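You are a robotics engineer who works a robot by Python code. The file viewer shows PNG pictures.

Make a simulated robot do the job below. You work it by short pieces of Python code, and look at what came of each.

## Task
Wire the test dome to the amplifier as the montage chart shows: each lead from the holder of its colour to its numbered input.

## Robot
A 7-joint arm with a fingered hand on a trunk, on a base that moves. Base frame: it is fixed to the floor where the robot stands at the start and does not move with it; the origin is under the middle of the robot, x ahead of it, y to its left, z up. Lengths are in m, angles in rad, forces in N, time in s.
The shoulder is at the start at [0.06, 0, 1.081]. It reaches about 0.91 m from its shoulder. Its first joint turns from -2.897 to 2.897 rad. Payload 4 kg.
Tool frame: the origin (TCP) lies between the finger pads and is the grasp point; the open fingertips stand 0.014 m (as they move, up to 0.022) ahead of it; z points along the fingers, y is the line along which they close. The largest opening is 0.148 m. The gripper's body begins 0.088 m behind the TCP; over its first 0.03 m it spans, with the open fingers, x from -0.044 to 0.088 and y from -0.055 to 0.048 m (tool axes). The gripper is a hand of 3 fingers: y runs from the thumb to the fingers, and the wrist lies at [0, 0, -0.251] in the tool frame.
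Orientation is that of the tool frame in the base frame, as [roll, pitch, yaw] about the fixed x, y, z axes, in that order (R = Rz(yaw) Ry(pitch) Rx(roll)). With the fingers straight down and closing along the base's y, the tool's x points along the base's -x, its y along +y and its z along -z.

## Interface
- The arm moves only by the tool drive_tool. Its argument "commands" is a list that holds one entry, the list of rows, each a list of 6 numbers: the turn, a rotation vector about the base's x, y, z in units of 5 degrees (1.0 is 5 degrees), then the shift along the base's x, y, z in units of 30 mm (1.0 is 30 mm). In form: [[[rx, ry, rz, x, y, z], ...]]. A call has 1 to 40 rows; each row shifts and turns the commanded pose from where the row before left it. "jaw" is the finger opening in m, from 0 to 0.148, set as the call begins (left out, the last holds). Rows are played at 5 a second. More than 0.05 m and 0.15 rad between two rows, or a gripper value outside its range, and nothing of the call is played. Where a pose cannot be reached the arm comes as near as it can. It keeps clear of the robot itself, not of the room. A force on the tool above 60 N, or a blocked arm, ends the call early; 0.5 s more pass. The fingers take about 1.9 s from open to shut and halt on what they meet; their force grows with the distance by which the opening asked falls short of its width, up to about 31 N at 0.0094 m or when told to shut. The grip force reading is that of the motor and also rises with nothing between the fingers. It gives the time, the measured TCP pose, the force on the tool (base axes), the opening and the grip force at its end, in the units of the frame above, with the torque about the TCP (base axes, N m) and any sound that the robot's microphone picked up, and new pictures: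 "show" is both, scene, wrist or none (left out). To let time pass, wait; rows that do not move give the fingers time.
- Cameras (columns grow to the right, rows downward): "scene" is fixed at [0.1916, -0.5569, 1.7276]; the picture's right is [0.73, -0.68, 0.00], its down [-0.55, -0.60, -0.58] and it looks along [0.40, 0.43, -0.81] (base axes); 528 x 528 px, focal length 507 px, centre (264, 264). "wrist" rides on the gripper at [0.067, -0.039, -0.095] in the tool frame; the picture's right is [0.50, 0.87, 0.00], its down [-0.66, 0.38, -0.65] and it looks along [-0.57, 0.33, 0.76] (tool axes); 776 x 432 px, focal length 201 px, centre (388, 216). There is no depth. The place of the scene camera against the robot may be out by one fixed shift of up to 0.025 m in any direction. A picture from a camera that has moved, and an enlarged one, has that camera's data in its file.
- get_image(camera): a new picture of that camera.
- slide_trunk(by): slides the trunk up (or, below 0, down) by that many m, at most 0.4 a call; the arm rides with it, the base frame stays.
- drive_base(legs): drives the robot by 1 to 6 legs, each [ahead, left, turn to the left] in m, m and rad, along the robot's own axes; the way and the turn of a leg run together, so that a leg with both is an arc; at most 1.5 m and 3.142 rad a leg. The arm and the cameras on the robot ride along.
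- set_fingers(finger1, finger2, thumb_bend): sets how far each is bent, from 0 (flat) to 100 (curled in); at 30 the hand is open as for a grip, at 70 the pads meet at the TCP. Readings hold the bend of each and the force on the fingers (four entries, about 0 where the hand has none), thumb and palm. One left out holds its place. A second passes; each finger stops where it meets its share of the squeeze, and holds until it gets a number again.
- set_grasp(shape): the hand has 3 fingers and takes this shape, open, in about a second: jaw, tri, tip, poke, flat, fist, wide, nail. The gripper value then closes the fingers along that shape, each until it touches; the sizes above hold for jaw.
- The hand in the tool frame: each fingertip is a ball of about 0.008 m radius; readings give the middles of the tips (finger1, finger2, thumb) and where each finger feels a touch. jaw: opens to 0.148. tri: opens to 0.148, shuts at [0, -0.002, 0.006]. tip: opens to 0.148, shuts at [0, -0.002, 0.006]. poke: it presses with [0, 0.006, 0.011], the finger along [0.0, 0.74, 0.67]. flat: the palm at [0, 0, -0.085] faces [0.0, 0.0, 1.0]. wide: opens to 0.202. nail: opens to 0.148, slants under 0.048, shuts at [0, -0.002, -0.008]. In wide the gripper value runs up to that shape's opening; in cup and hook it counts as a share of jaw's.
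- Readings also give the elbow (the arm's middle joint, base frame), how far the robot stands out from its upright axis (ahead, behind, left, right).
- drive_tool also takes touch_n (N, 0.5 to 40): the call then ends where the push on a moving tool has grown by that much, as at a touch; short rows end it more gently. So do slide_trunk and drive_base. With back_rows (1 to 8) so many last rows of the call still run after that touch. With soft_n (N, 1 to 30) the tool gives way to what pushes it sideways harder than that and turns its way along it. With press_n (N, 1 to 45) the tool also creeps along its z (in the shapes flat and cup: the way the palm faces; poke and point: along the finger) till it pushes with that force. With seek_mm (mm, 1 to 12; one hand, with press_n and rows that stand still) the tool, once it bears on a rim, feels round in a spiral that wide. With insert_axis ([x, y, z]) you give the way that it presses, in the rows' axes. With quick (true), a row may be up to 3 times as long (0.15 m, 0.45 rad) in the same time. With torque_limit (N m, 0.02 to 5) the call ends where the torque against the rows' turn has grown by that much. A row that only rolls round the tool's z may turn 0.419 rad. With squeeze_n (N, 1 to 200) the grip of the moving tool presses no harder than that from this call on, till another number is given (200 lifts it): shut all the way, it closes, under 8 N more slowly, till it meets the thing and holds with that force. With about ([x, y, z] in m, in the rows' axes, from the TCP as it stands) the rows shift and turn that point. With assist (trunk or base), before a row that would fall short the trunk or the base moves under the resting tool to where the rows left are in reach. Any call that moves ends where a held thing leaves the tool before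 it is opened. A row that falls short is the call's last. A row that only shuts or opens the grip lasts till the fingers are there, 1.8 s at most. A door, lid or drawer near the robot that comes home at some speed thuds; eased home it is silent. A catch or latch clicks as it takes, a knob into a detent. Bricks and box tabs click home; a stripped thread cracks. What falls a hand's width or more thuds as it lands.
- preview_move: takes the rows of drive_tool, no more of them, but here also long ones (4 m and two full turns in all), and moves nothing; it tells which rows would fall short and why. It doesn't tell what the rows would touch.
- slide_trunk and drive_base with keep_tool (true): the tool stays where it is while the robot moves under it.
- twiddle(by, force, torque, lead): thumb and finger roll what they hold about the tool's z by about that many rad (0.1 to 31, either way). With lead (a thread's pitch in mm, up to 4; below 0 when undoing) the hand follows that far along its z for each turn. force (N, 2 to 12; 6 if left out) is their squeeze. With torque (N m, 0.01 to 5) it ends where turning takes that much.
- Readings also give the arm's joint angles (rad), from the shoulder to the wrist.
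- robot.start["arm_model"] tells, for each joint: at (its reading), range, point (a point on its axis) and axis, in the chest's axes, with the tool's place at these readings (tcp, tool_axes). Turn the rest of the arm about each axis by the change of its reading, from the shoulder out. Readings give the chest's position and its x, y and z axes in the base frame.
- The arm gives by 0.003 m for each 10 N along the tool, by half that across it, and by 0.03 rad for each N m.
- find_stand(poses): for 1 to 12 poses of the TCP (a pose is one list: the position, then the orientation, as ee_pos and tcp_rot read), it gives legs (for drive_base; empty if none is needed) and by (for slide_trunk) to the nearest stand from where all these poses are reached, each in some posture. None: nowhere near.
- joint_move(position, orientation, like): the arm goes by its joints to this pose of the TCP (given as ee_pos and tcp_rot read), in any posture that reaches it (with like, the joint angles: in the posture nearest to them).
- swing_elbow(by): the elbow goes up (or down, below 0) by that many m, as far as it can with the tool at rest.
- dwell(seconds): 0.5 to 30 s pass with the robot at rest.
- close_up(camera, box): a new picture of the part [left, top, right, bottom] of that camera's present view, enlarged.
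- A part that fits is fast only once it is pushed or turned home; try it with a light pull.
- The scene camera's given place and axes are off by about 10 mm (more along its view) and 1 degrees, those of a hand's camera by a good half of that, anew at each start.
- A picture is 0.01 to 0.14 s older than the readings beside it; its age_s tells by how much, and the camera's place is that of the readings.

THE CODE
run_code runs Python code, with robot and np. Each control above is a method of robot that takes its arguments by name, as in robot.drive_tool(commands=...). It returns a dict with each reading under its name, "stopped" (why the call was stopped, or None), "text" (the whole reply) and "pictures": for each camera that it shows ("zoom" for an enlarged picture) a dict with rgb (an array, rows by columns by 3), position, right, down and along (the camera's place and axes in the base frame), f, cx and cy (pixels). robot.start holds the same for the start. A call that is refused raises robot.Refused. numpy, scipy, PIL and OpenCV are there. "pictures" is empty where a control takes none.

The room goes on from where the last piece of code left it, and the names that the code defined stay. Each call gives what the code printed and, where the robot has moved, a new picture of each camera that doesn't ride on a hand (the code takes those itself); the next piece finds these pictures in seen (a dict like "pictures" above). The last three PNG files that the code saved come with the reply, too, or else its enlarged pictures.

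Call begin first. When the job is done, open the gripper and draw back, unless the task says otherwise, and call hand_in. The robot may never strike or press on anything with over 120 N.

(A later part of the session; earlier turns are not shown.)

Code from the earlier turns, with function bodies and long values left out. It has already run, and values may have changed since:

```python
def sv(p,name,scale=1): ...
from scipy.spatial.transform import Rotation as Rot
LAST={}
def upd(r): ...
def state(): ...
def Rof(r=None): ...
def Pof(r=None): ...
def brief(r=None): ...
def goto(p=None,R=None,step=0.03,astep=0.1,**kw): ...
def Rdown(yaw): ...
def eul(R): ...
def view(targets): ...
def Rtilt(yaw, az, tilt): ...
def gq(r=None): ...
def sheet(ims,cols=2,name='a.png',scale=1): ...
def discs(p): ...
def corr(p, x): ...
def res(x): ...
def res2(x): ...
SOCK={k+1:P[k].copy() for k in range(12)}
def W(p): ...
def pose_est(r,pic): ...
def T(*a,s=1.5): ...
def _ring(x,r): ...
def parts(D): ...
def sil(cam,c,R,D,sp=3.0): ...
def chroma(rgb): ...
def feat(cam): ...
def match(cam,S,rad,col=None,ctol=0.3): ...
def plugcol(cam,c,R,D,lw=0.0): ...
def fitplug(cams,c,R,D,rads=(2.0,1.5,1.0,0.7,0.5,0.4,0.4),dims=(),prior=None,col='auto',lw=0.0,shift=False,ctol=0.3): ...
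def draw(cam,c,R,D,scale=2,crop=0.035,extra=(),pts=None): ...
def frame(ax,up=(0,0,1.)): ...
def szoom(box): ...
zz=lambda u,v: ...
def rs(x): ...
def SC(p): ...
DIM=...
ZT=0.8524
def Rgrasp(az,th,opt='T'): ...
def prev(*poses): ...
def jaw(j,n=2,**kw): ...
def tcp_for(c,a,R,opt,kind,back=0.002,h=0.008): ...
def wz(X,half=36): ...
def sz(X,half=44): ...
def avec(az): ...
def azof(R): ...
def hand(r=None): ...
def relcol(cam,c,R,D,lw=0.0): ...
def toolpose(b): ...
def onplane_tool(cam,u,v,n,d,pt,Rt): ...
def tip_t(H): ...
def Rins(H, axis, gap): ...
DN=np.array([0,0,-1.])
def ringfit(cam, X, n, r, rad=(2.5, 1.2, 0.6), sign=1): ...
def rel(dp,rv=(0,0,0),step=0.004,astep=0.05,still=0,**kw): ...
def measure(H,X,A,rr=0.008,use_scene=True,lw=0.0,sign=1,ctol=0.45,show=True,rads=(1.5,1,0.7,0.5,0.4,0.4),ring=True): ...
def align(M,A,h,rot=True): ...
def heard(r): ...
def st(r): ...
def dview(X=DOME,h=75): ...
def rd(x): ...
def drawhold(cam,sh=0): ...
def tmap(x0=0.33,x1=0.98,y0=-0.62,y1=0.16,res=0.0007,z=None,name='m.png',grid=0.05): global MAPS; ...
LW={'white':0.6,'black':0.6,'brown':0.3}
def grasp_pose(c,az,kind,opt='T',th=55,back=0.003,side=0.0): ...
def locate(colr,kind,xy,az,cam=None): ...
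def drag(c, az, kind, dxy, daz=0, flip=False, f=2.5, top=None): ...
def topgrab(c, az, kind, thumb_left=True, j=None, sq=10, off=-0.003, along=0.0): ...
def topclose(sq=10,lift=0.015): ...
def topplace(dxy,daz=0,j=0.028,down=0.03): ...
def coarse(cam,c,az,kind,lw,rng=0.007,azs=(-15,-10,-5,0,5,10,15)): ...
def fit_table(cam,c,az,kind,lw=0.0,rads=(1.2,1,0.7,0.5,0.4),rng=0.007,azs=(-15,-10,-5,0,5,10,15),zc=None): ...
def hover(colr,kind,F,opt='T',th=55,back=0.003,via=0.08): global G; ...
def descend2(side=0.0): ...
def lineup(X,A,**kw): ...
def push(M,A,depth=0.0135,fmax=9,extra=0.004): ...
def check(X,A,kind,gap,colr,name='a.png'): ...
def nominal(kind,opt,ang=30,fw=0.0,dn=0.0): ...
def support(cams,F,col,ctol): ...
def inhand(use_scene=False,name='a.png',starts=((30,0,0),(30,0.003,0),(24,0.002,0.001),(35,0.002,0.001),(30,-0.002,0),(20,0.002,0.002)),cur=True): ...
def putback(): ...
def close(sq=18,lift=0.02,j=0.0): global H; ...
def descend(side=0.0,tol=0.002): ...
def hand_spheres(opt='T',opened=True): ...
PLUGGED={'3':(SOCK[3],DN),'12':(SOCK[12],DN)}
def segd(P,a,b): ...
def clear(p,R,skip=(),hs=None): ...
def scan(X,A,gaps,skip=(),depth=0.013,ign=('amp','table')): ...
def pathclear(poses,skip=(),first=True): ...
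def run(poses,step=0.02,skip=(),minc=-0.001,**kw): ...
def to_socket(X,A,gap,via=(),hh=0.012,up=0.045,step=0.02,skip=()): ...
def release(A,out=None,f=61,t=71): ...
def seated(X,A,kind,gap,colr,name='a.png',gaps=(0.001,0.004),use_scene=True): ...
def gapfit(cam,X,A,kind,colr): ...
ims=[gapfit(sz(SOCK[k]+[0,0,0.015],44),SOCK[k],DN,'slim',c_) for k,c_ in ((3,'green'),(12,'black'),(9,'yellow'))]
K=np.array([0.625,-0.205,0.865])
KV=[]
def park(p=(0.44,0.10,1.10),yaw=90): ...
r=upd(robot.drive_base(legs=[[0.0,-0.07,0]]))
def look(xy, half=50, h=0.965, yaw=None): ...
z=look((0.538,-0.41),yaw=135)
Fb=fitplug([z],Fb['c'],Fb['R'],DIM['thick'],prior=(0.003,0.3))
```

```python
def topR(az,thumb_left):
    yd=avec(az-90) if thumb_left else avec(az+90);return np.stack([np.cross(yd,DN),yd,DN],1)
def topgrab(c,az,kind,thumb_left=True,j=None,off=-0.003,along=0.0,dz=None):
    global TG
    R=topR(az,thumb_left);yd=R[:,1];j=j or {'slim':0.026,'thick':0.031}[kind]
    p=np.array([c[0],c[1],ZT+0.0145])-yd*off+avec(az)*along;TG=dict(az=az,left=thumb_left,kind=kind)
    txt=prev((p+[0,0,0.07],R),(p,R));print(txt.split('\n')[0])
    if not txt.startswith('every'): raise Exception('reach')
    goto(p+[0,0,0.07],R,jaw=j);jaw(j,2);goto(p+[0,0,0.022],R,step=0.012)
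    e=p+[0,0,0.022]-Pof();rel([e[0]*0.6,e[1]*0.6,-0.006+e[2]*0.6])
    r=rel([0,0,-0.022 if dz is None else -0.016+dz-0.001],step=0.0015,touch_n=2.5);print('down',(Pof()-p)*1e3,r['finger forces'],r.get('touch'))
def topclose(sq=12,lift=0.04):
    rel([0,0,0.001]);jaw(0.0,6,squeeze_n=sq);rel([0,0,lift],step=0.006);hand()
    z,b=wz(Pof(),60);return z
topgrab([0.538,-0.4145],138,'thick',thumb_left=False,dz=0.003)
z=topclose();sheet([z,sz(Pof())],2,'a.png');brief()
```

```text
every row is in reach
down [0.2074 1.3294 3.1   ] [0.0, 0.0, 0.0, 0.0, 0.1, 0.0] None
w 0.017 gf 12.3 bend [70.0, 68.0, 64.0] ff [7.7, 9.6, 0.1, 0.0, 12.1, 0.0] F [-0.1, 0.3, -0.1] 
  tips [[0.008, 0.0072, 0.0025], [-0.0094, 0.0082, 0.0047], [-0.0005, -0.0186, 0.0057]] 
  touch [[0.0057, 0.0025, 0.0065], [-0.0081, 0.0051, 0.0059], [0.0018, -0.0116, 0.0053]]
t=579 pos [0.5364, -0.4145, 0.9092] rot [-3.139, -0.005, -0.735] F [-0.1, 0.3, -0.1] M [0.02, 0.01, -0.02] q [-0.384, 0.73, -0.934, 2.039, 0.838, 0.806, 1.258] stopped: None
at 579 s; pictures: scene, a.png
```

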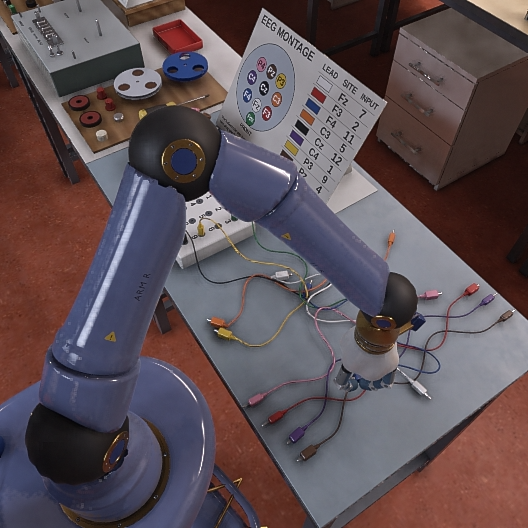

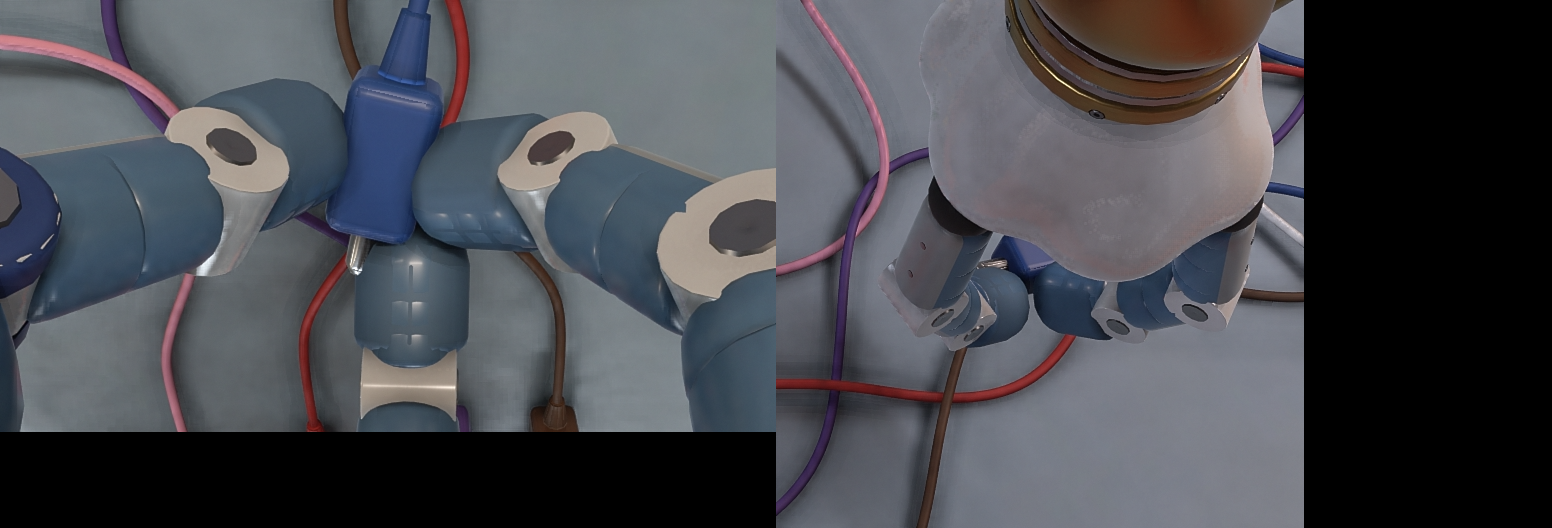

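```python
def carry(pts,step=0.02):
    poses=[(np.array(p[:3],float),topR(p[3],TG['left'])) for p in pts];run(poses,step=step)
def topdown(j=0.03,down=0.035,up=0.06):
    r=rel([0,0,-down],step=0.0015,touch_n=2.5);print('placed at',r['ee_pos'],bool(r['stopped']),r['finger forces']);rel([0,0,0.001])
    jaw(j,5);rel([0,0,up],step=0.008)
carry([(0.56,-0.40,1.05,150),(0.52,-0.36,1.19,170)]);hand()
im=[SC(robot.get_image(camera='scene')['pictures']['scene'])]
carry([(0.47,-0.30,1.10,150),(0.46,-0.20,1.0,120),(0.462,-0.075,0.893,100)]);hand()
topdown();park()
tmap(x0=0.36,x1=0.93,y0=-0.60,y1=0.05,res=0.0006)
```

```text
every row is in reach
path [('table', 56, 0), ('chart', 353, 0), ('amp', 363, 0), ('p_3', 377, 0)]
w 0.0172 gf 12.2 bend [70.0, 68.0, 64.0] ff [7.8, 9.6, 0.0, 0.1, 12.7, 0.0] F [1.3, 0.4, 0.0] 
  tips [[0.0075, 0.0062, 0.0031], [-0.0104, 0.0072, 0.0054], [-0.0005, -0.0186, 0.0057]] 
  touch [[0.0057, 0.001, 0.0053], [-0.0062, 0.004, 0.0062], [0.0027, -0.0129, 0.0058]]
every row is in reach
path [('table', 26, 2), ('amp', 57, 2), ('p_12', 79, 2), ('p_9', 82, 2)]
w 0.0171 gf 7.7 bend [70.0, 68.0, 64.0] ff [7.1, 5.6, 0.1, 0.1, 10.7, 0.0] F [-0.2, -0.4, -0.1] 
  tips [[0.0083, 0.0066, 0.0037], [-0.0103, 0.0072, 0.0055], [-0.0005, -0.0186, 0.0057]] 
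  touch [[0.0067, 0.0005, 0.0057], [-0.008, 0.0033, 0.0066], [0.0008, -0.0127, 0.0058]]
placed at [0.4621, -0.0735, 0.8688] True [8.3, 5.3, 0.0, 0.1, 11.3, 0.1]
at 607 s; pictures: scene, m.png
```

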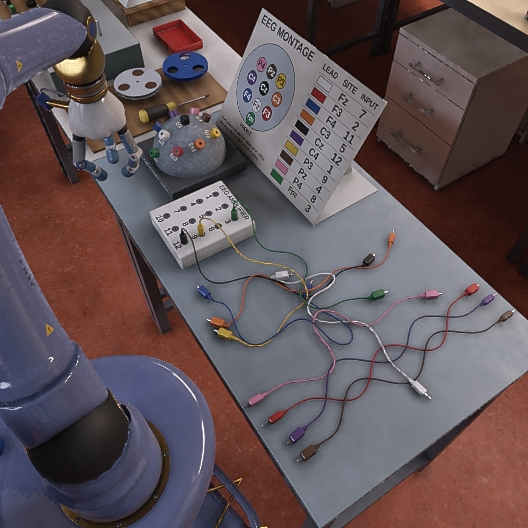

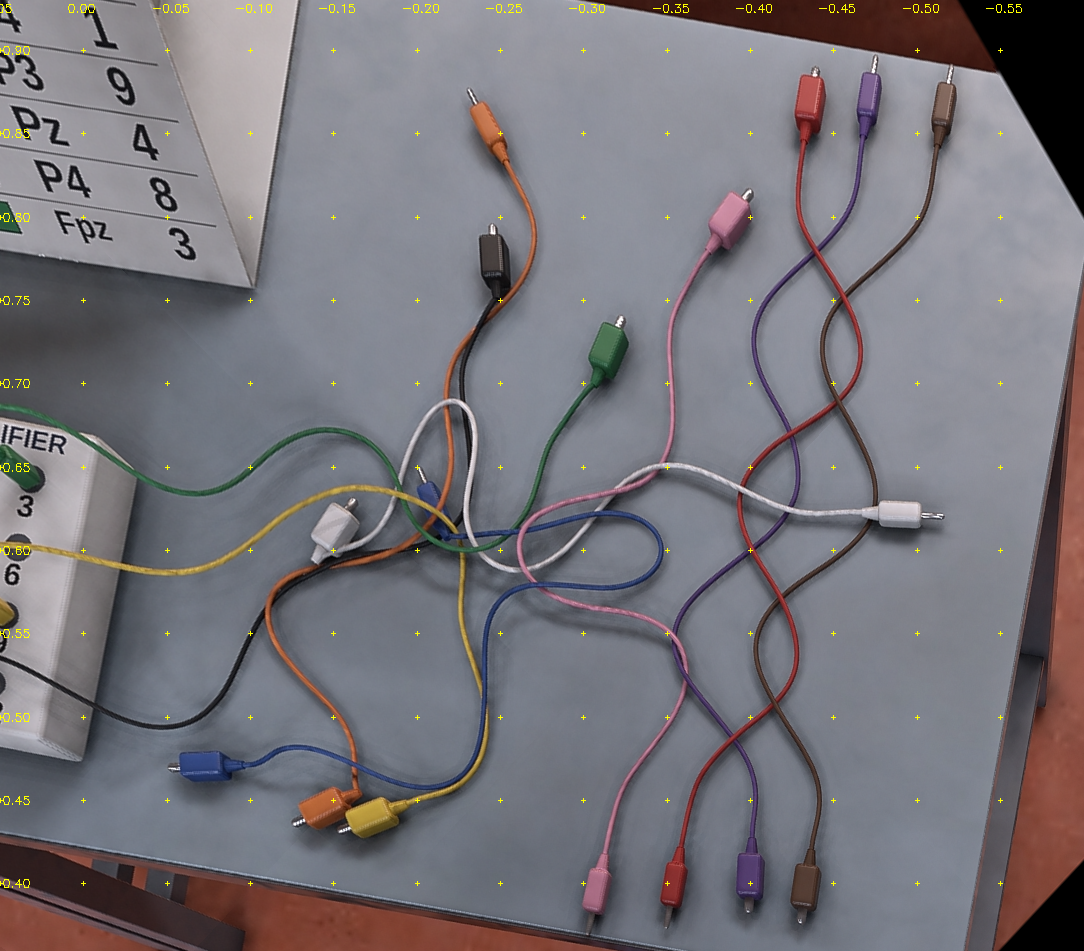

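```python
Fw=locate('white','slim',(0.621,-0.491),-91)
goto([0.56,-0.30,1.05],Rdown(90))
topgrab(Fw['c'],azof(Fw['R']),'slim',thumb_left=False,dz=0.001)
z=topclose();sheet([Fw['im'],z],2,'a.png',0.8)
```

```text
located white [ 0.6218 -0.4898  0.8579] az -93.0 239 0.12
every row is in reach
down [ 0.1438 -0.2866 -0.1   ] [0.1, 0.1, 0.0, 0.0, 0.2, 0.0] None
w 0.0135 gf 12.5 bend [70.0, 71.0, 66.0] ff [8.0, 9.8, 0.0, 0.0, 12.3, 0.0] F [0.4, 0.3, 0.3] 
  tips [[0.0067, 0.0068, 0.0022], [-0.0059, 0.0069, 0.0035], [0.0002, -0.0148, 0.0059]] 
  touch [[0.0049, 0.0034, 0.0051], [-0.0035, 0.003, 0.0052], [-0.0002, -0.0097, 0.0063]]
at 622 s; pictures: scene, a.png
```

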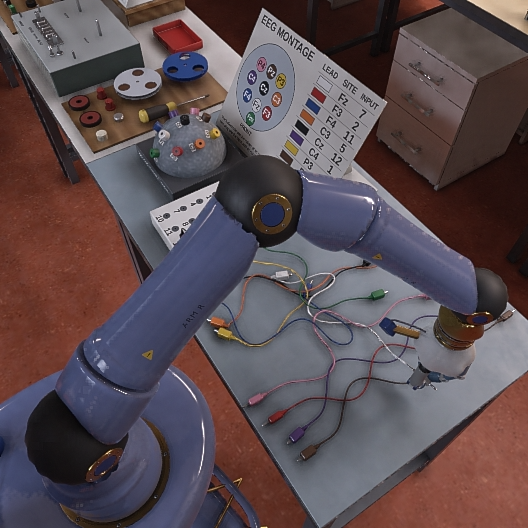

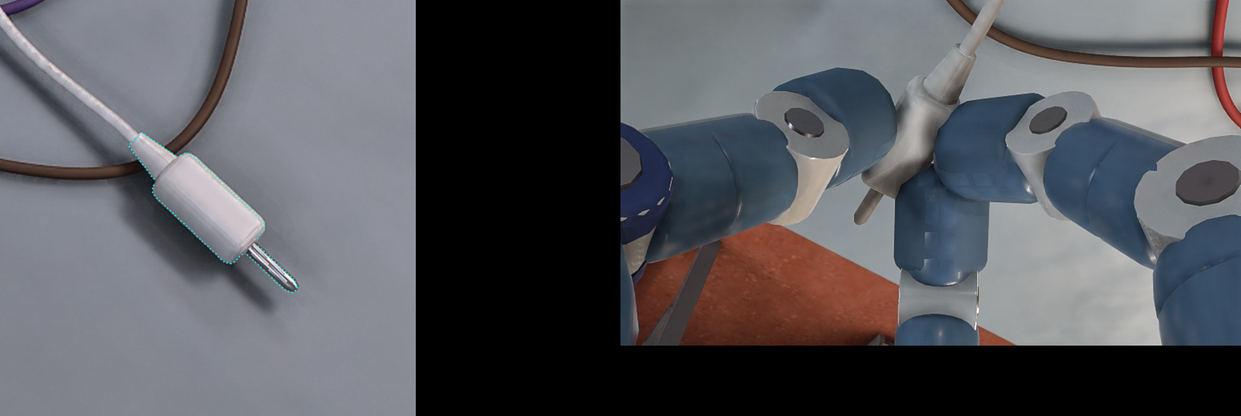

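```python
carry([(0.70,-0.46,0.92,-60),(0.775,-0.39,0.92,-25),(0.79,-0.325,0.895,0)])
topdown(j=0.027,up=0.05);goto([0.70,-0.28,1.02]);park()
tmap(x0=0.50,x1=0.93,y0=-0.55,y1=-0.10,res=0.0005)
```

```text
every row is in reach
path [('table', 28, 2), ('chart', 175, 2), ('amp', 287, 2), ('p_3', 314, 2)]
placed at [0.7903, -0.3265, 0.867] True [9.6, 10.9, 0.1, 0.0, 13.0, 0.0]
at 641 s; pictures: scene, m.png
```

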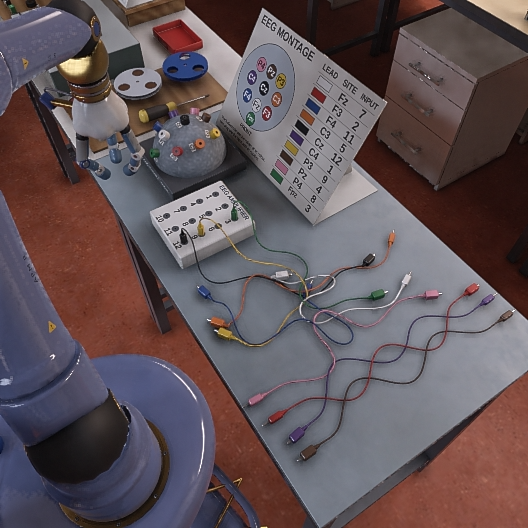

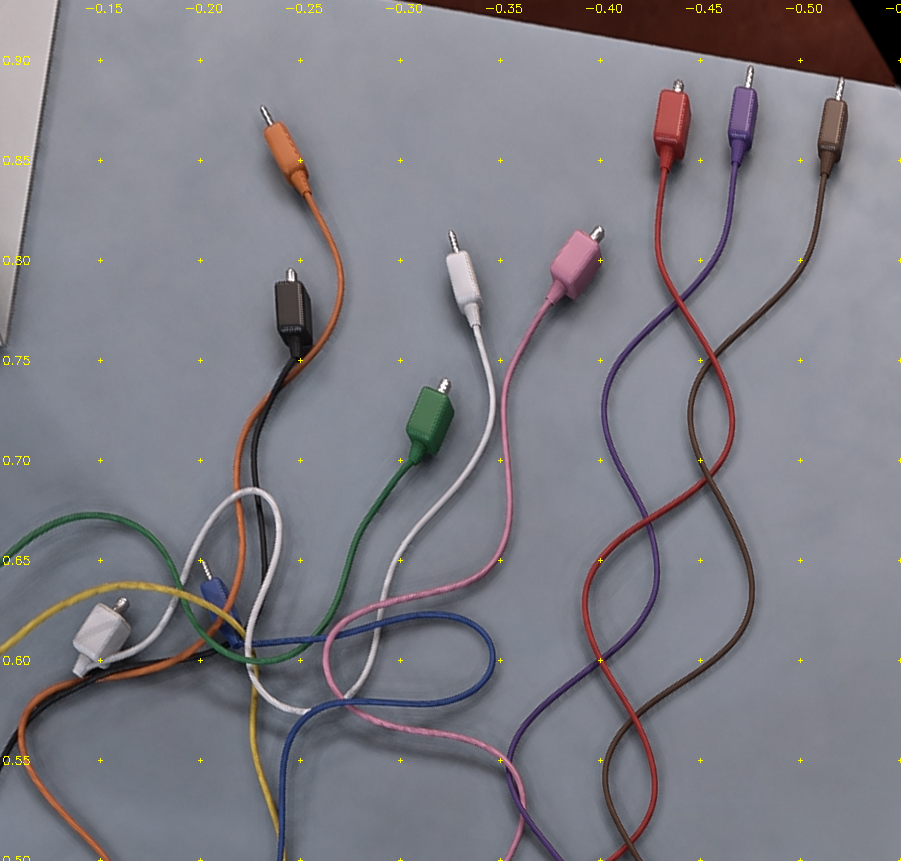

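```python
Fp=locate('pink','thick',(0.797,-0.388),-28)
for l in (False,True):
    R=topR(azof(Fp['R']),l);p=Fp['c']*[1,1,0]+[0,0,ZT+0.0145];print(l,prev(([0.62,-0.3,1.05],R),(p+[0,0,0.07],R),(p,R)).split('\n')[0])
```

```text
located pink [ 0.7969 -0.3883  0.8595] az -35.7 205 0.13
False every row is in reach
True every row is in reach
at 641 s; pictures: scene, 804_zoom.png
```

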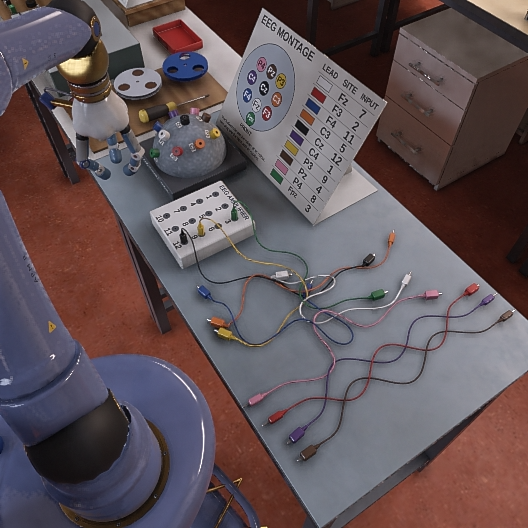

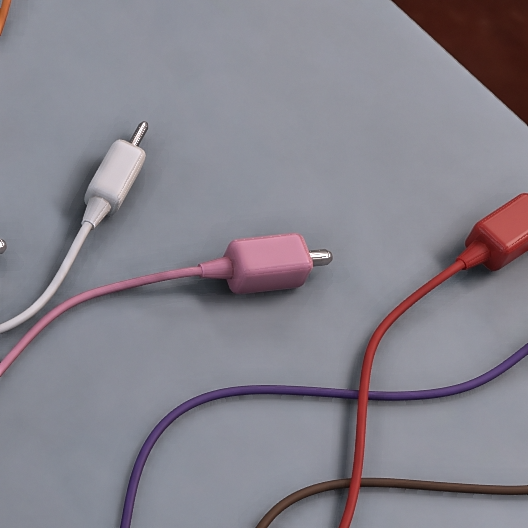

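```python
goto([0.62,-0.30,1.05],Rdown(20))
topgrab(Fp['c'],azof(Fp['R']),'thick',thumb_left=True,dz=0.001)
z=topclose();sv(z,'a.png',0.7)
if LAST['grip_width']>0.012:
    carry([(0.74,-0.33,1.0,-10),(0.62,-0.26,1.10,50),(0.55,-0.17,1.05,90),(0.548,-0.085,0.96,95),(0.548,-0.08,0.895,95)])
    topdown(j=0.03,up=0.06);park()
    tmap(x0=0.40,x1=0.85,y0=-0.45,y1=0.03,res=0.0005)
```

```text
every row is in reach
down [2.146  1.9939 0.7   ] [0.0, 0.1, 0.0, 0.1, 0.1, 0.0] None
w 0.0198 gf 8.8 bend [67.0, 68.0, 64.0] ff [7.0, 2.9, 0.0, 0.0, 10.0, 0.1] F [-0.5, 0.3, 0.4] 
  tips [[0.0118, 0.0081, 0.0035], [-0.0111, 0.0068, 0.0042], [-0.0006, -0.0181, 0.0056]] 
  touch [[0.0098, 0.0043, 0.0051], [-0.0102, 0.0006, 0.0033], [-0.0011, -0.0132, 0.0051]]
every row is in reach
path [('table', 28, 4), ('amp', 30, 4), ('p_9', 47, 4), ('p_12', 51, 4)]
placed at [0.5488, -0.0819, 0.8685] True [11.0, 6.7, 0.1, 0.0, 9.7, 0.1]
at 679 s; pictures: scene, a.png, m.png
```

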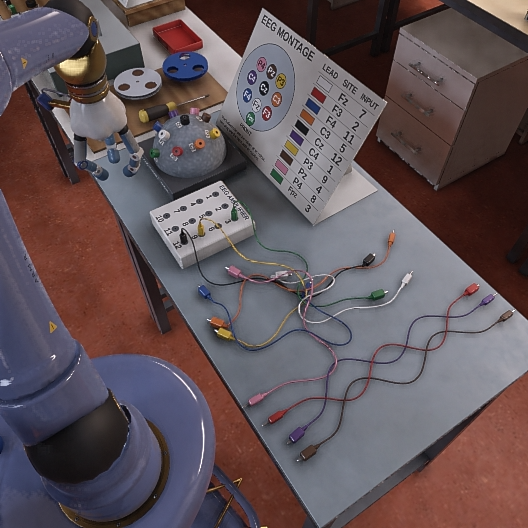

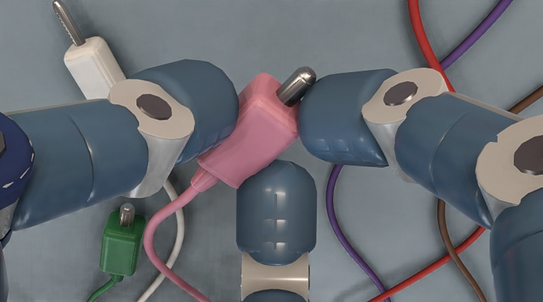

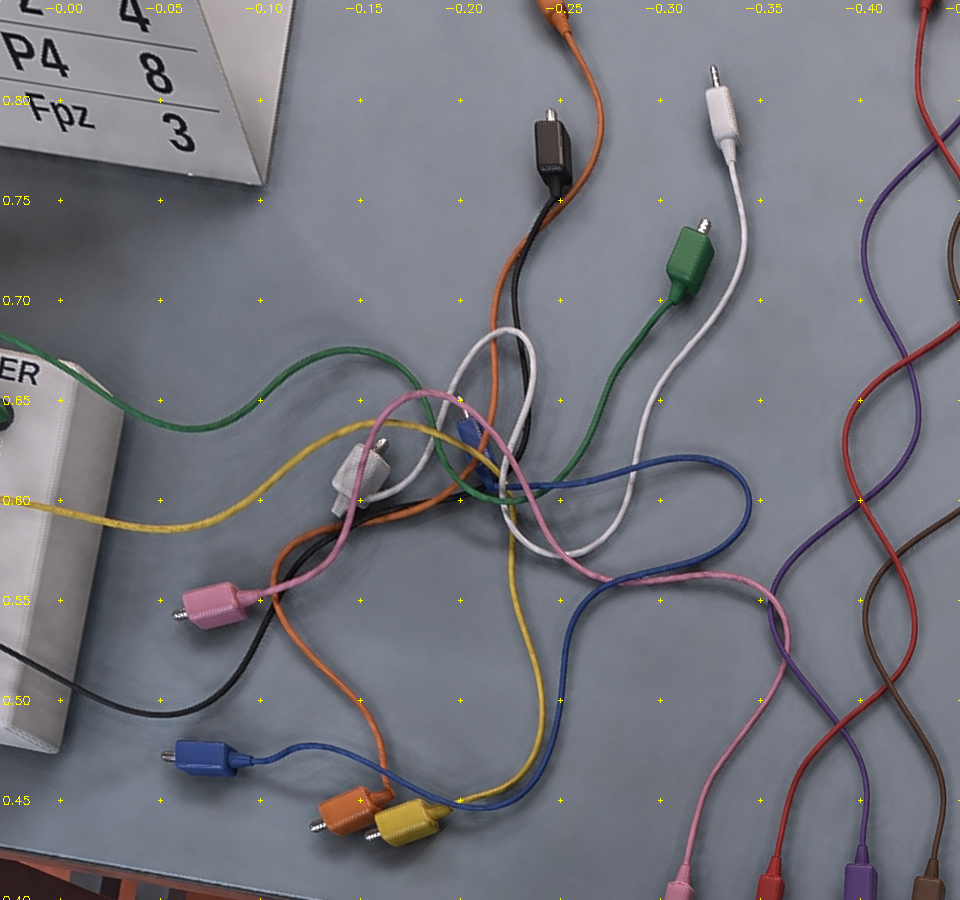

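```python
Fb=locate('blue','thick',(0.472,-0.072),88)
goto([0.47,-0.07,1.05],Rdown(88))
topgrab(Fb['c'],azof(Fb['R']),'thick',thumb_left=True,dz=0.001)
z=topclose();sv(z,'a.png',0.6)
if LAST['grip_width']>0.012:
    carry([(0.48,-0.15,1.05,90),(0.58,-0.26,1.20,40),(0.72,-0.25,1.10,10),(0.75,-0.19,1.02,50),(0.725,-0.10,0.96,85),(0.718,-0.04,0.895,90)])
    topdown(j=0.03,up=0.08);goto([0.66,-0.06,1.06]);park()
    tmap(x0=0.40,x1=0.88,y0=-0.45,y1=0.03,res=0.0005)
```

```text
located blue [ 0.4706 -0.0737  0.8595] az 87.4 190 0.10
every row is in reach
down [ 1.6194  1.2672 -0.4   ] [0.1, 0.0, 0.0, 0.0, 0.1, 0.0] None
w 0.0169 gf 8.1 bend [68.0, 71.0, 65.0] ff [5.5, 4.0, 0.1, 0.0, 8.4, 0.0] F [-0.5, -0.2, 0.0] 
  tips [[0.0099, 0.009, 0.0052], [-0.0051, 0.0064, 0.0023], [-0.0004, -0.0192, 0.0058]] 
  touch [[0.0092, 0.0051, 0.0055], [-0.0044, 0.0012, 0.0046], [-0.0019, -0.0134, 0.0058]]
every row is in reach
path [('table', 28, 5), ('amp', 40, 5), ('chart', 43, 5), ('p_3', 56, 5)]
placed at [0.7193, -0.0395, 0.8686] True [6.3, 12.3, 0.0, 0.0, 15.8, 0.0]
at 719 s; pictures: scene, a.png, m.png
```

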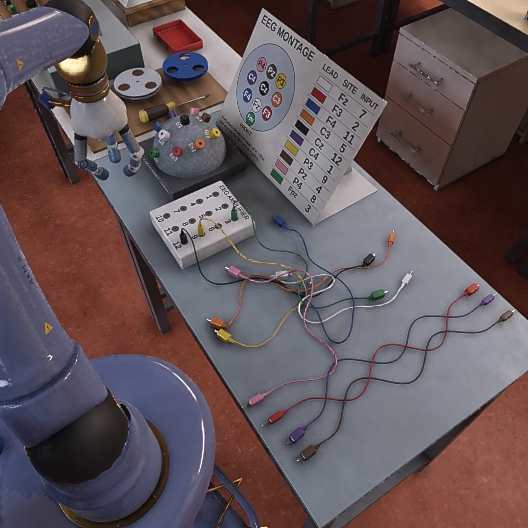

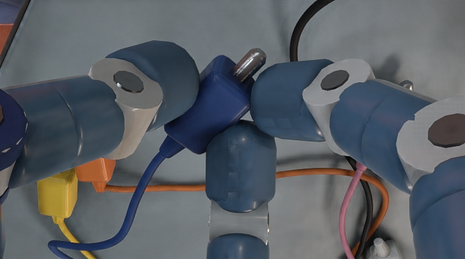

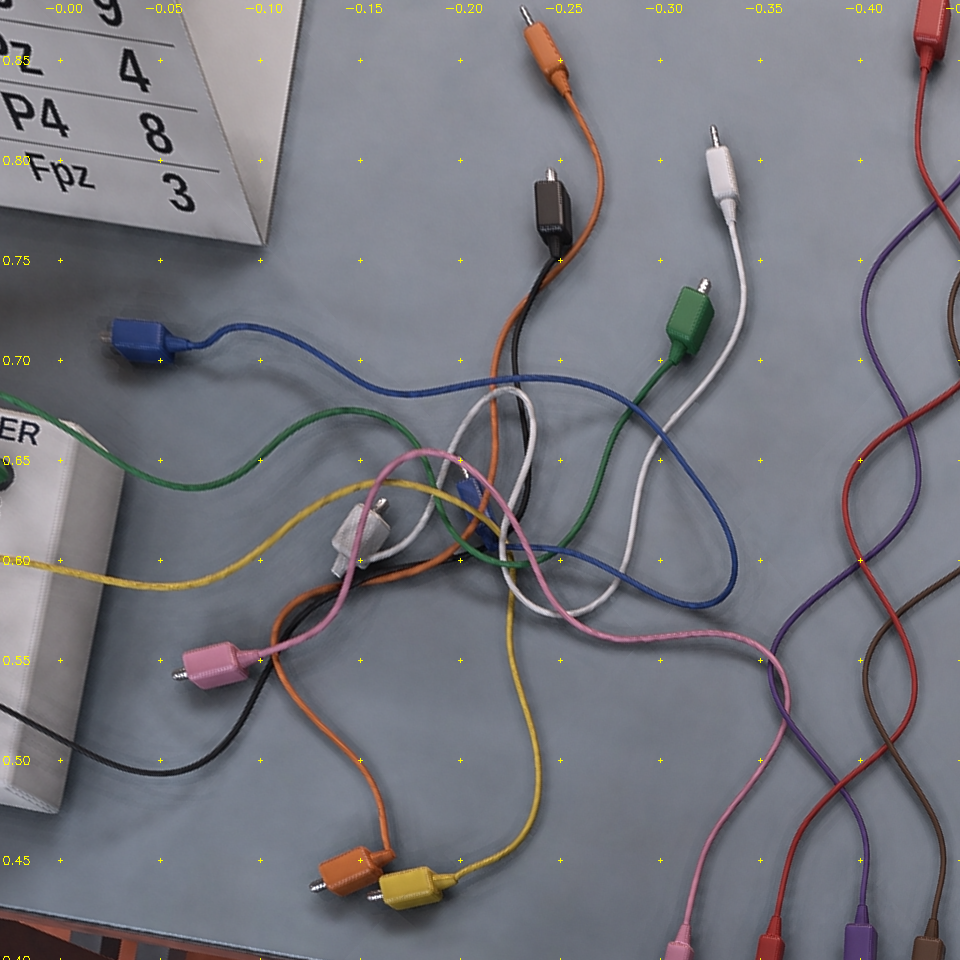

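```python
Fp=locate('pink','thick',(0.548,-0.078),100)
goto([0.54,-0.08,1.05],Rdown(100))
topgrab(Fp['c'],azof(Fp['R']),'thick',thumb_left=True,dz=0.001)
z=topclose();sv(z,'a.png',0.6)
if LAST['grip_width']>0.012:
    carry([(0.55,-0.14,1.05,90),(0.57,-0.33,1.20,30),(0.60,-0.58,1.12,-50),(0.66,-0.60,1.03,-40),(0.745,-0.54,0.895,0)])
    topdown(j=0.03,up=0.08);goto([0.62,-0.40,1.06]);park()
    tmap(x0=0.36,x1=0.93,y0=-0.62,y1=0.03,res=0.0006)
```

```text
located pink [ 0.547  -0.0782  0.8595] az 104.6 196 0.14
every row is in reach
down [ 0.3436 -1.6683  0.1   ] [0.0, 0.0, 0.1, 0.1, 0.1, 0.1] None
w 0.0168 gf 7.7 bend [67.0, 70.0, 65.0] ff [6.9, 5.1, 0.1, 0.0, 9.8, 0.0] F [0.3, -0.1, -0.1] 
  tips [[0.0114, 0.0095, 0.005], [-0.0087, 0.0081, 0.0041], [-0.0001, -0.0174, 0.0057]] 
  touch [[0.0087, 0.0051, 0.0045], [-0.0078, 0.0021, 0.0056], [-0.0015, -0.0121, 0.0056]]
every row is in reach
path [('table', 28, 4), ('amp', 46, 0), ('p_9', 55, 0), ('p_3', 65, 0)]
placed at [0.7442, -0.5404, 0.8678] True [6.5, 7.1, 0.0, 0.0, 12.8, 0.0]
at 761 s; pictures: scene, a.png, m.png
```

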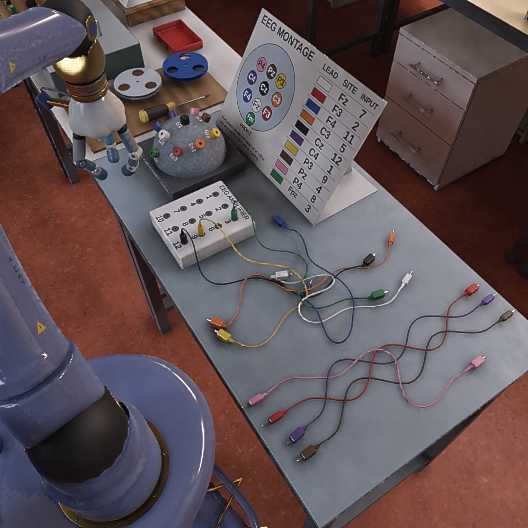

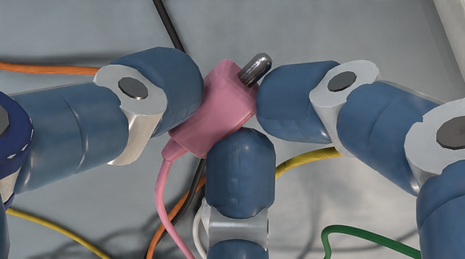

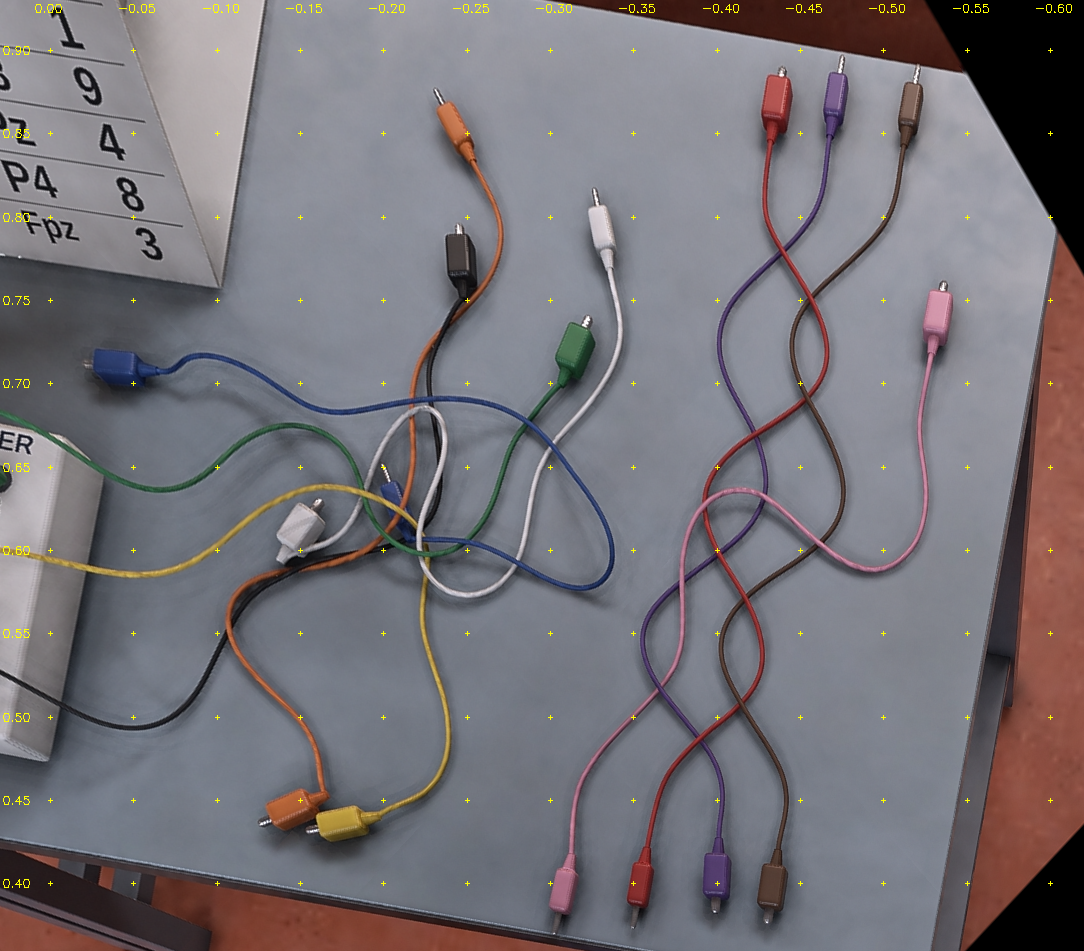

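```python
K=np.array([0.63,-0.235,0.865]);KV=[]
goto([0.55,-0.12,1.06],Rdown(130),jaw=0.148)
for p,R in [([0.63,-0.235,1.0],Rdown(150)),([0.64,-0.235,0.99],Rdown(-30))]:
    goto(p,R);z,b=wz(K,85);KV.append(z)
sv(KV[0],'a.png',1.8);sv(KV[1],'b.png',1.8)
```

```text
at 772 s; pictures: scene, a.png, b.png
```

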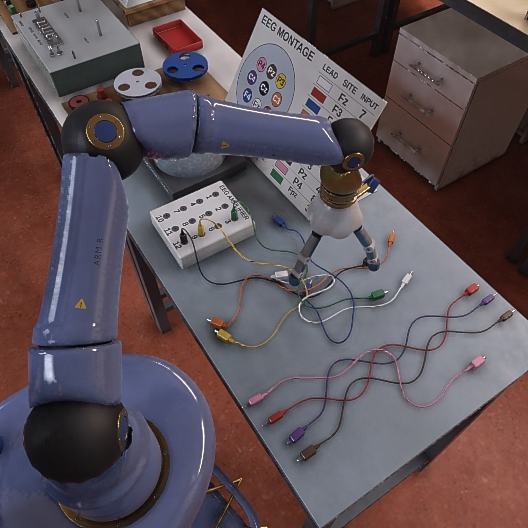

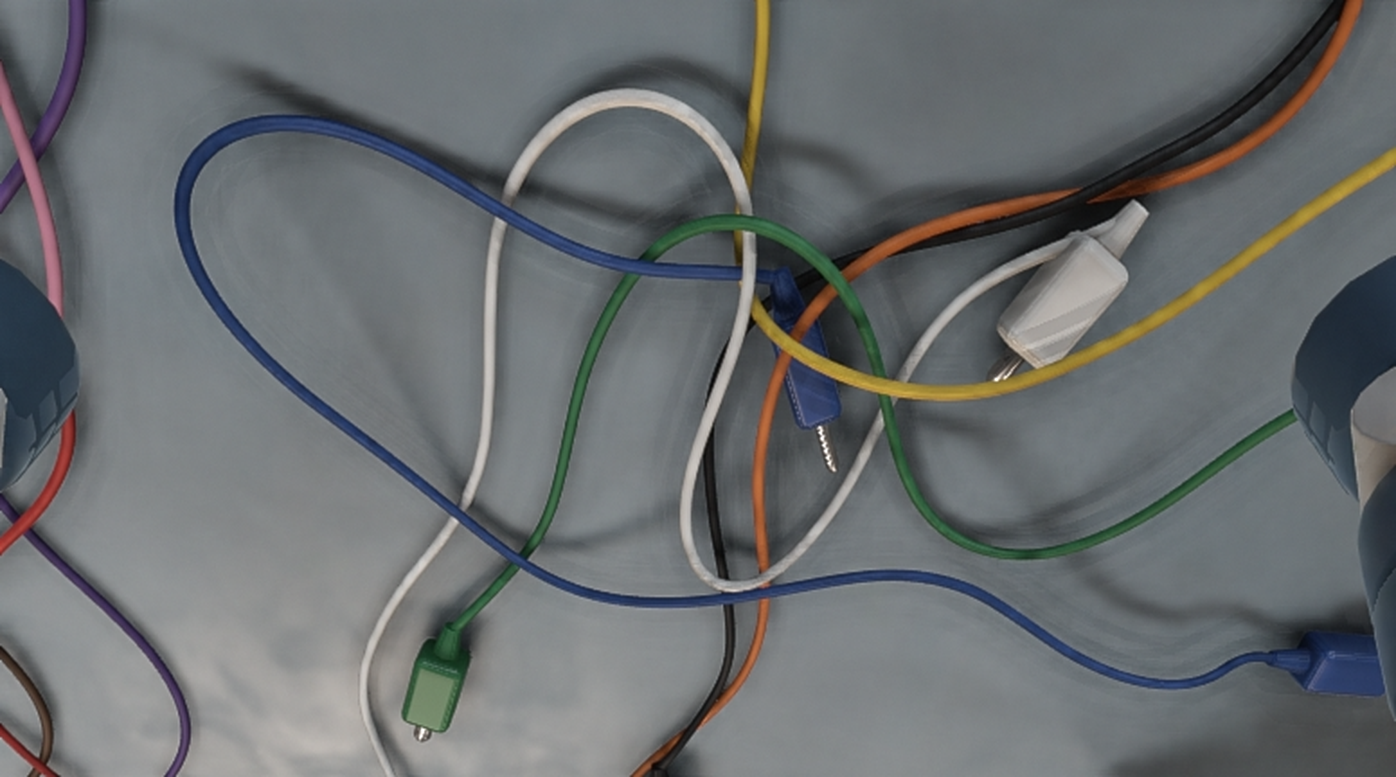

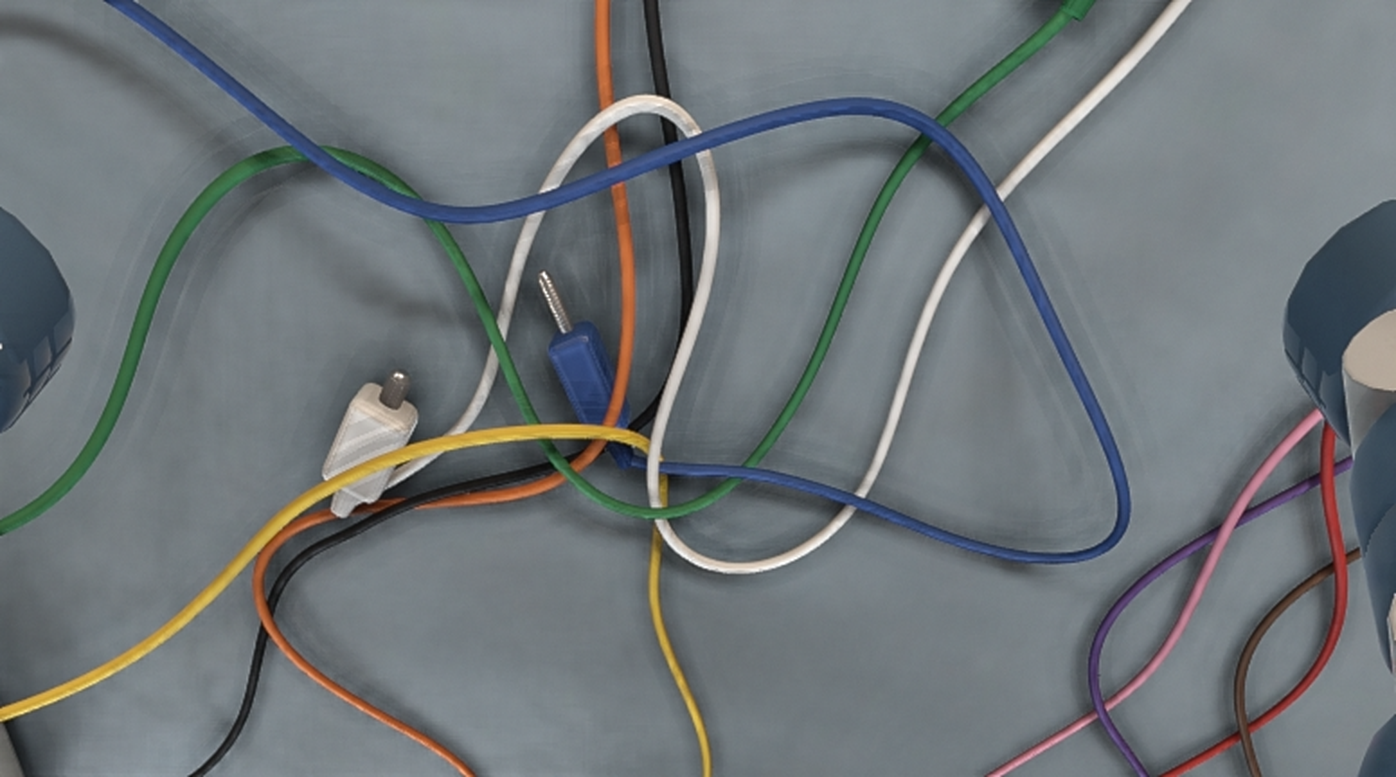

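```python
goto([0.55,-0.15,1.08],Rdown(90),jaw=0.031)
r=upd(robot.drive_base(legs=[[0.022,0.085,0]]));print(r['robot x, y, heading'])
park()
Fb=locate('blue','thick',(0.71,-0.04),88)
goto([0.66,-0.04,1.05],Rdown(88))
topgrab(Fb['c'],azof(Fb['R']),'thick',thumb_left=True,dz=0.001)
z=topclose();sv(z,'a.png',0.6)
def tiltR(R,az,t): return Rot.from_rotvec(np.cross(DN,avec(az))*np.radians(t)).as_matrix()@R
if LAST['grip_width']>0.012:
    run([([0.71,-0.10,1.02],topR(70,True)),([0.78,-0.22,1.17],tiltR(topR(10,True),0,35)),([0.87,-0.27,1.155],tiltR(topR(-5,True),0,45)),([0.93,-0.28,1.04],tiltR(topR(-5,True),0,45))])
    hand();sheet([sz(np.array([0.66,-0.24,0.87]),70)],1,'b.png',1.4)
```

```text
[0.1132, -0.1942, 0.01]
located blue [ 0.7091 -0.0424  0.8595] az 85.0 167 0.11
every row is in reach
down [0.5583 2.1087 0.8   ] [0.0, 0.1, 0.0, 0.1, 0.1, 0.1] None
w 0.0192 gf 11.4 bend [68.0, 69.0, 64.0] ff [8.8, 5.4, 0.1, 0.0, 12.0, 0.0] F [0.5, 0.6, 0.0] 
  tips [[0.0103, 0.0065, 0.0045], [-0.01, 0.0055, 0.0031], [-0.0004, -0.0173, 0.0052]] 
  touch [[0.0093, 0.0043, 0.0062], [-0.0075, 0.0005, 0.0046], [-0.0012, -0.012, 0.005]]
every row is in reach
path [('table', 52, 0), ('amp', 54, 0), ('p_3', 59, 0), ('chart', 62, 0)]
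w 0.019 gf 12.1 bend [69.0, 69.0, 64.0] ff [9.8, 6.4, 0.1, 0.1, 12.5, 0.0] F [-0.2, -0.3, -0.4] 
  tips [[0.011, 0.0063, 0.0043], [-0.0112, 0.0063, 0.0033], [-0.0001, -0.0181, 0.0052]] 
  touch [[0.0081, 0.0023, 0.0063], [-0.0092, 0.0001, 0.0037], [-0.0003, -0.0127, 0.0043]]
at 804 s; pictures: scene, a.png, b.png
```

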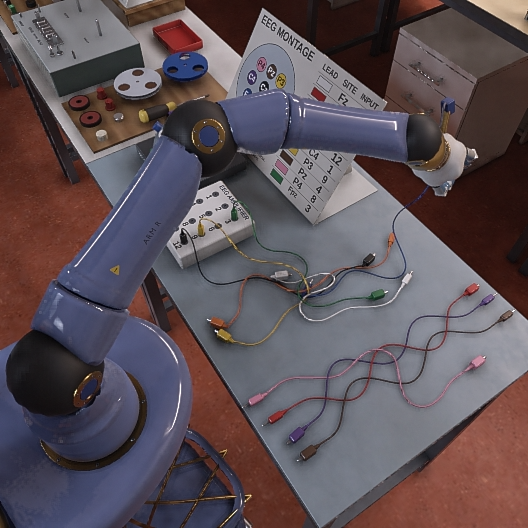

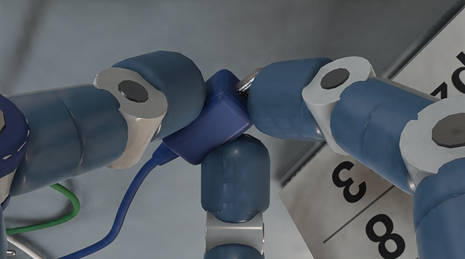

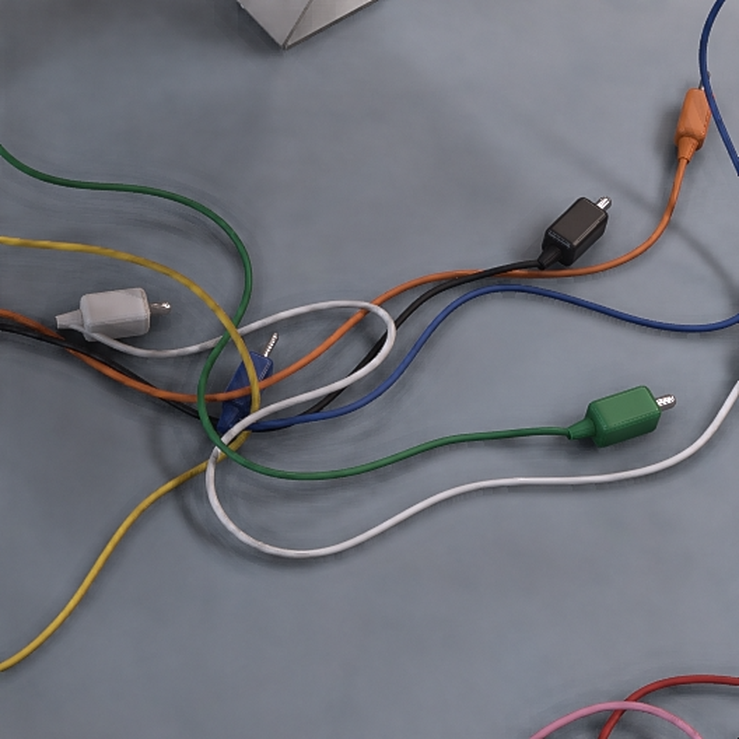

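```python
run([([0.95,-0.30,0.96],tiltR(topR(-30,True),0,45)),([0.915,-0.355,0.92],tiltR(topR(-70,True),0,35)),([0.868,-0.372,0.893],tiltR(topR(-95,True),0,22))])
topdown(j=0.03,up=0.06);goto([0.72,-0.30,1.05]);park()
tmap(x0=0.40,x1=0.95,y0=-0.47,y1=0.03,res=0.00055)
```

```text
every row is in reach
path [('table', 22, 2), ('chart', 115, 0), ('amp', 336, 0), ('p_3', 342, 0)]
placed at [0.8695, -0.3719, 0.8677] True [10.1, 7.5, 0.0, 0.0, 13.5, 0.1]
at 823 s; pictures: scene, m.png
```

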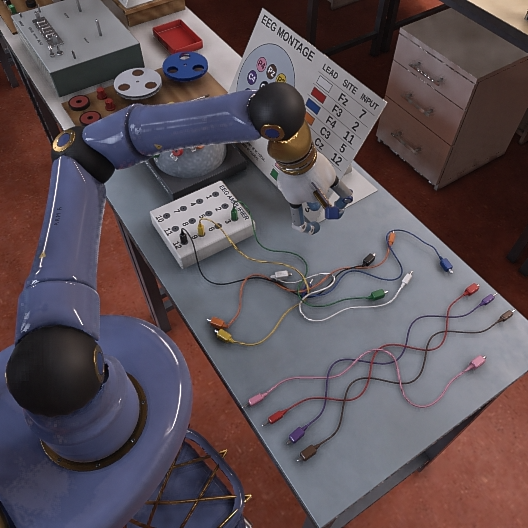

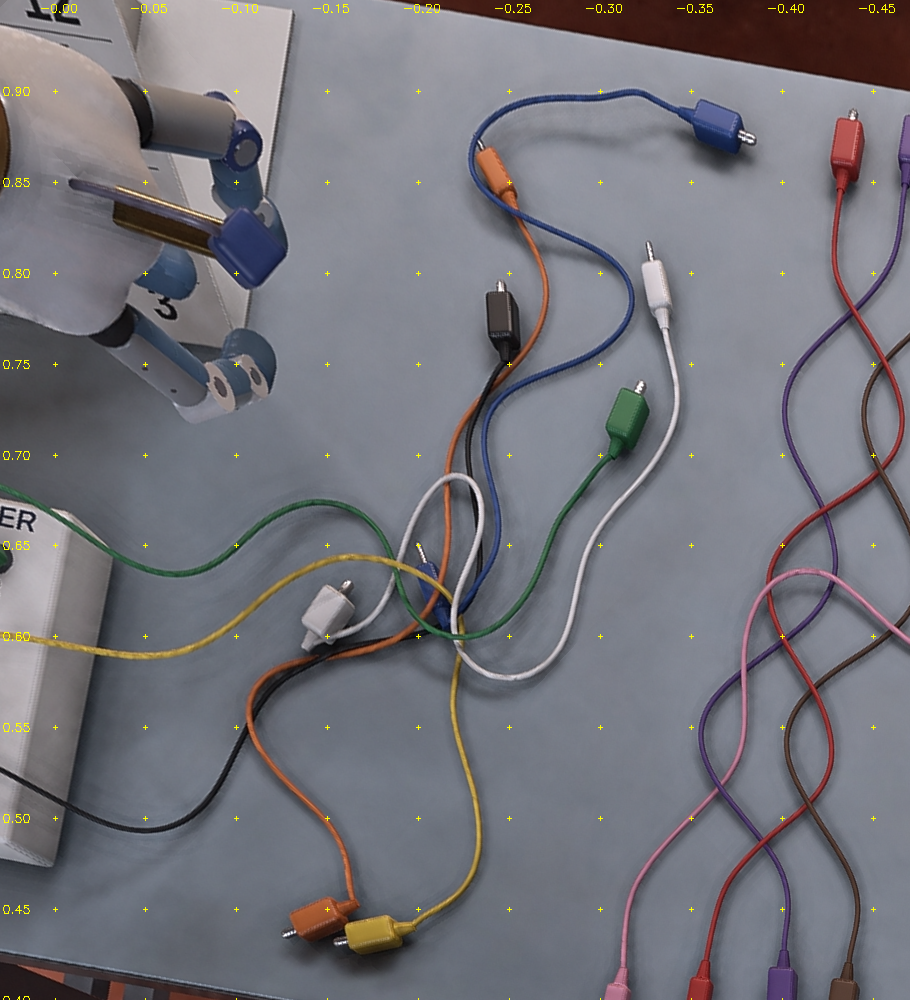

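```python
brief()
def yawof(R=None):
    R=Rof() if R is None else R;return np.degrees(np.arctan2(R[1,0],R[0,0]))
def home(p=(0.46,0.02,1.12),yaw=90):
    P=Pof()
    if P[2]<1.04: goto([P[0],P[1],1.04],step=0.02)
    if P[0]>0.58: goto([0.56,min(P[1],Pof()[1]),max(Pof()[2],1.10)])
    bx,by,bh=LAST['robot x, y, heading'];q1=-np.arctan2(p[1]-by,p[0]-bx-0.06)
    q7=np.radians(((90-yaw+180)%360)-180)-q1
    r=upd(robot.joint_move(position=list(p),orientation=eul(Rdown(yaw)),like=[float(q1),0.1,0.0,1.9,0.0,1.2,float(np.clip(q7,-2.9,2.9))]));brief()
home()
```

```text
t=823 pos [0.6509, -0.2006, 1.0634] rot [-2.825, 0.157, -2.392] F [-0.8, 1.1, -0.3] M [0.01, 0.0, -0.02] q [-0.977, 1.489, -2.0, 1.951, 1.532, 1.648, 3.009] stopped: None
t=827 pos [0.4586, 0.0201, 1.1206] rot [3.14, -0.001, 1.565] F [1.3, 0.0, -0.1] M [-0.01, -0.04, 0.0] q [-0.756, 0.026, -0.131, 1.953, 0.003, 1.162, 0.637] stopped: None
at 827 s; pictures: scene
```

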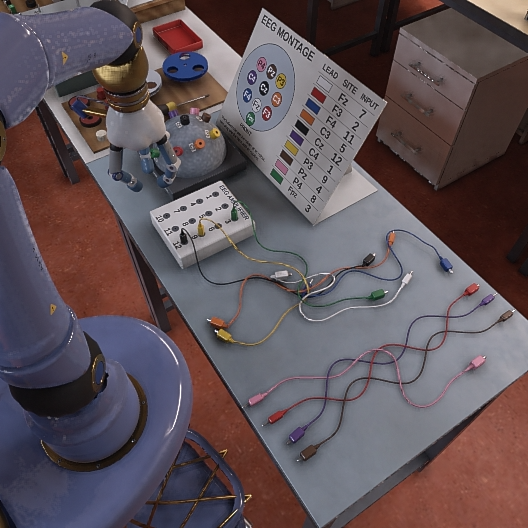

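```python
Fg=locate('green','thick',(0.72,-0.315),-20)
goto([0.62,-0.25,1.05],Rdown(150))
topgrab(Fg['c'],azof(Fg['R']),'thick',thumb_left=False,dz=0.003,j=0.029)
z=topclose();sv(z,'a.png',0.6)
```

```text
located green [ 0.7192 -0.3152  0.8595] az -23.2 200 0.14
every row is in reach
down [-1.4786  0.3645  1.3   ] [0.0, 0.1, 0.0, 0.0, 0.0, 0.0] None
w 0.0151 gf 12.3 bend [69.0, 68.0, 65.0] ff [11.0, 7.8, 0.0, 0.1, 14.4, 0.0] F [0.3, 0.7, -0.5] 
  tips [[0.0092, 0.0059, 0.0046], [-0.0105, 0.0071, 0.0037], [-0.0004, -0.0163, 0.0057]] 
  touch [[0.0082, 0.0022, 0.0095], [-0.0082, 0.0019, 0.0044], [-0.0012, -0.0124, 0.0057]]
at 841 s; pictures: scene, a.png
```

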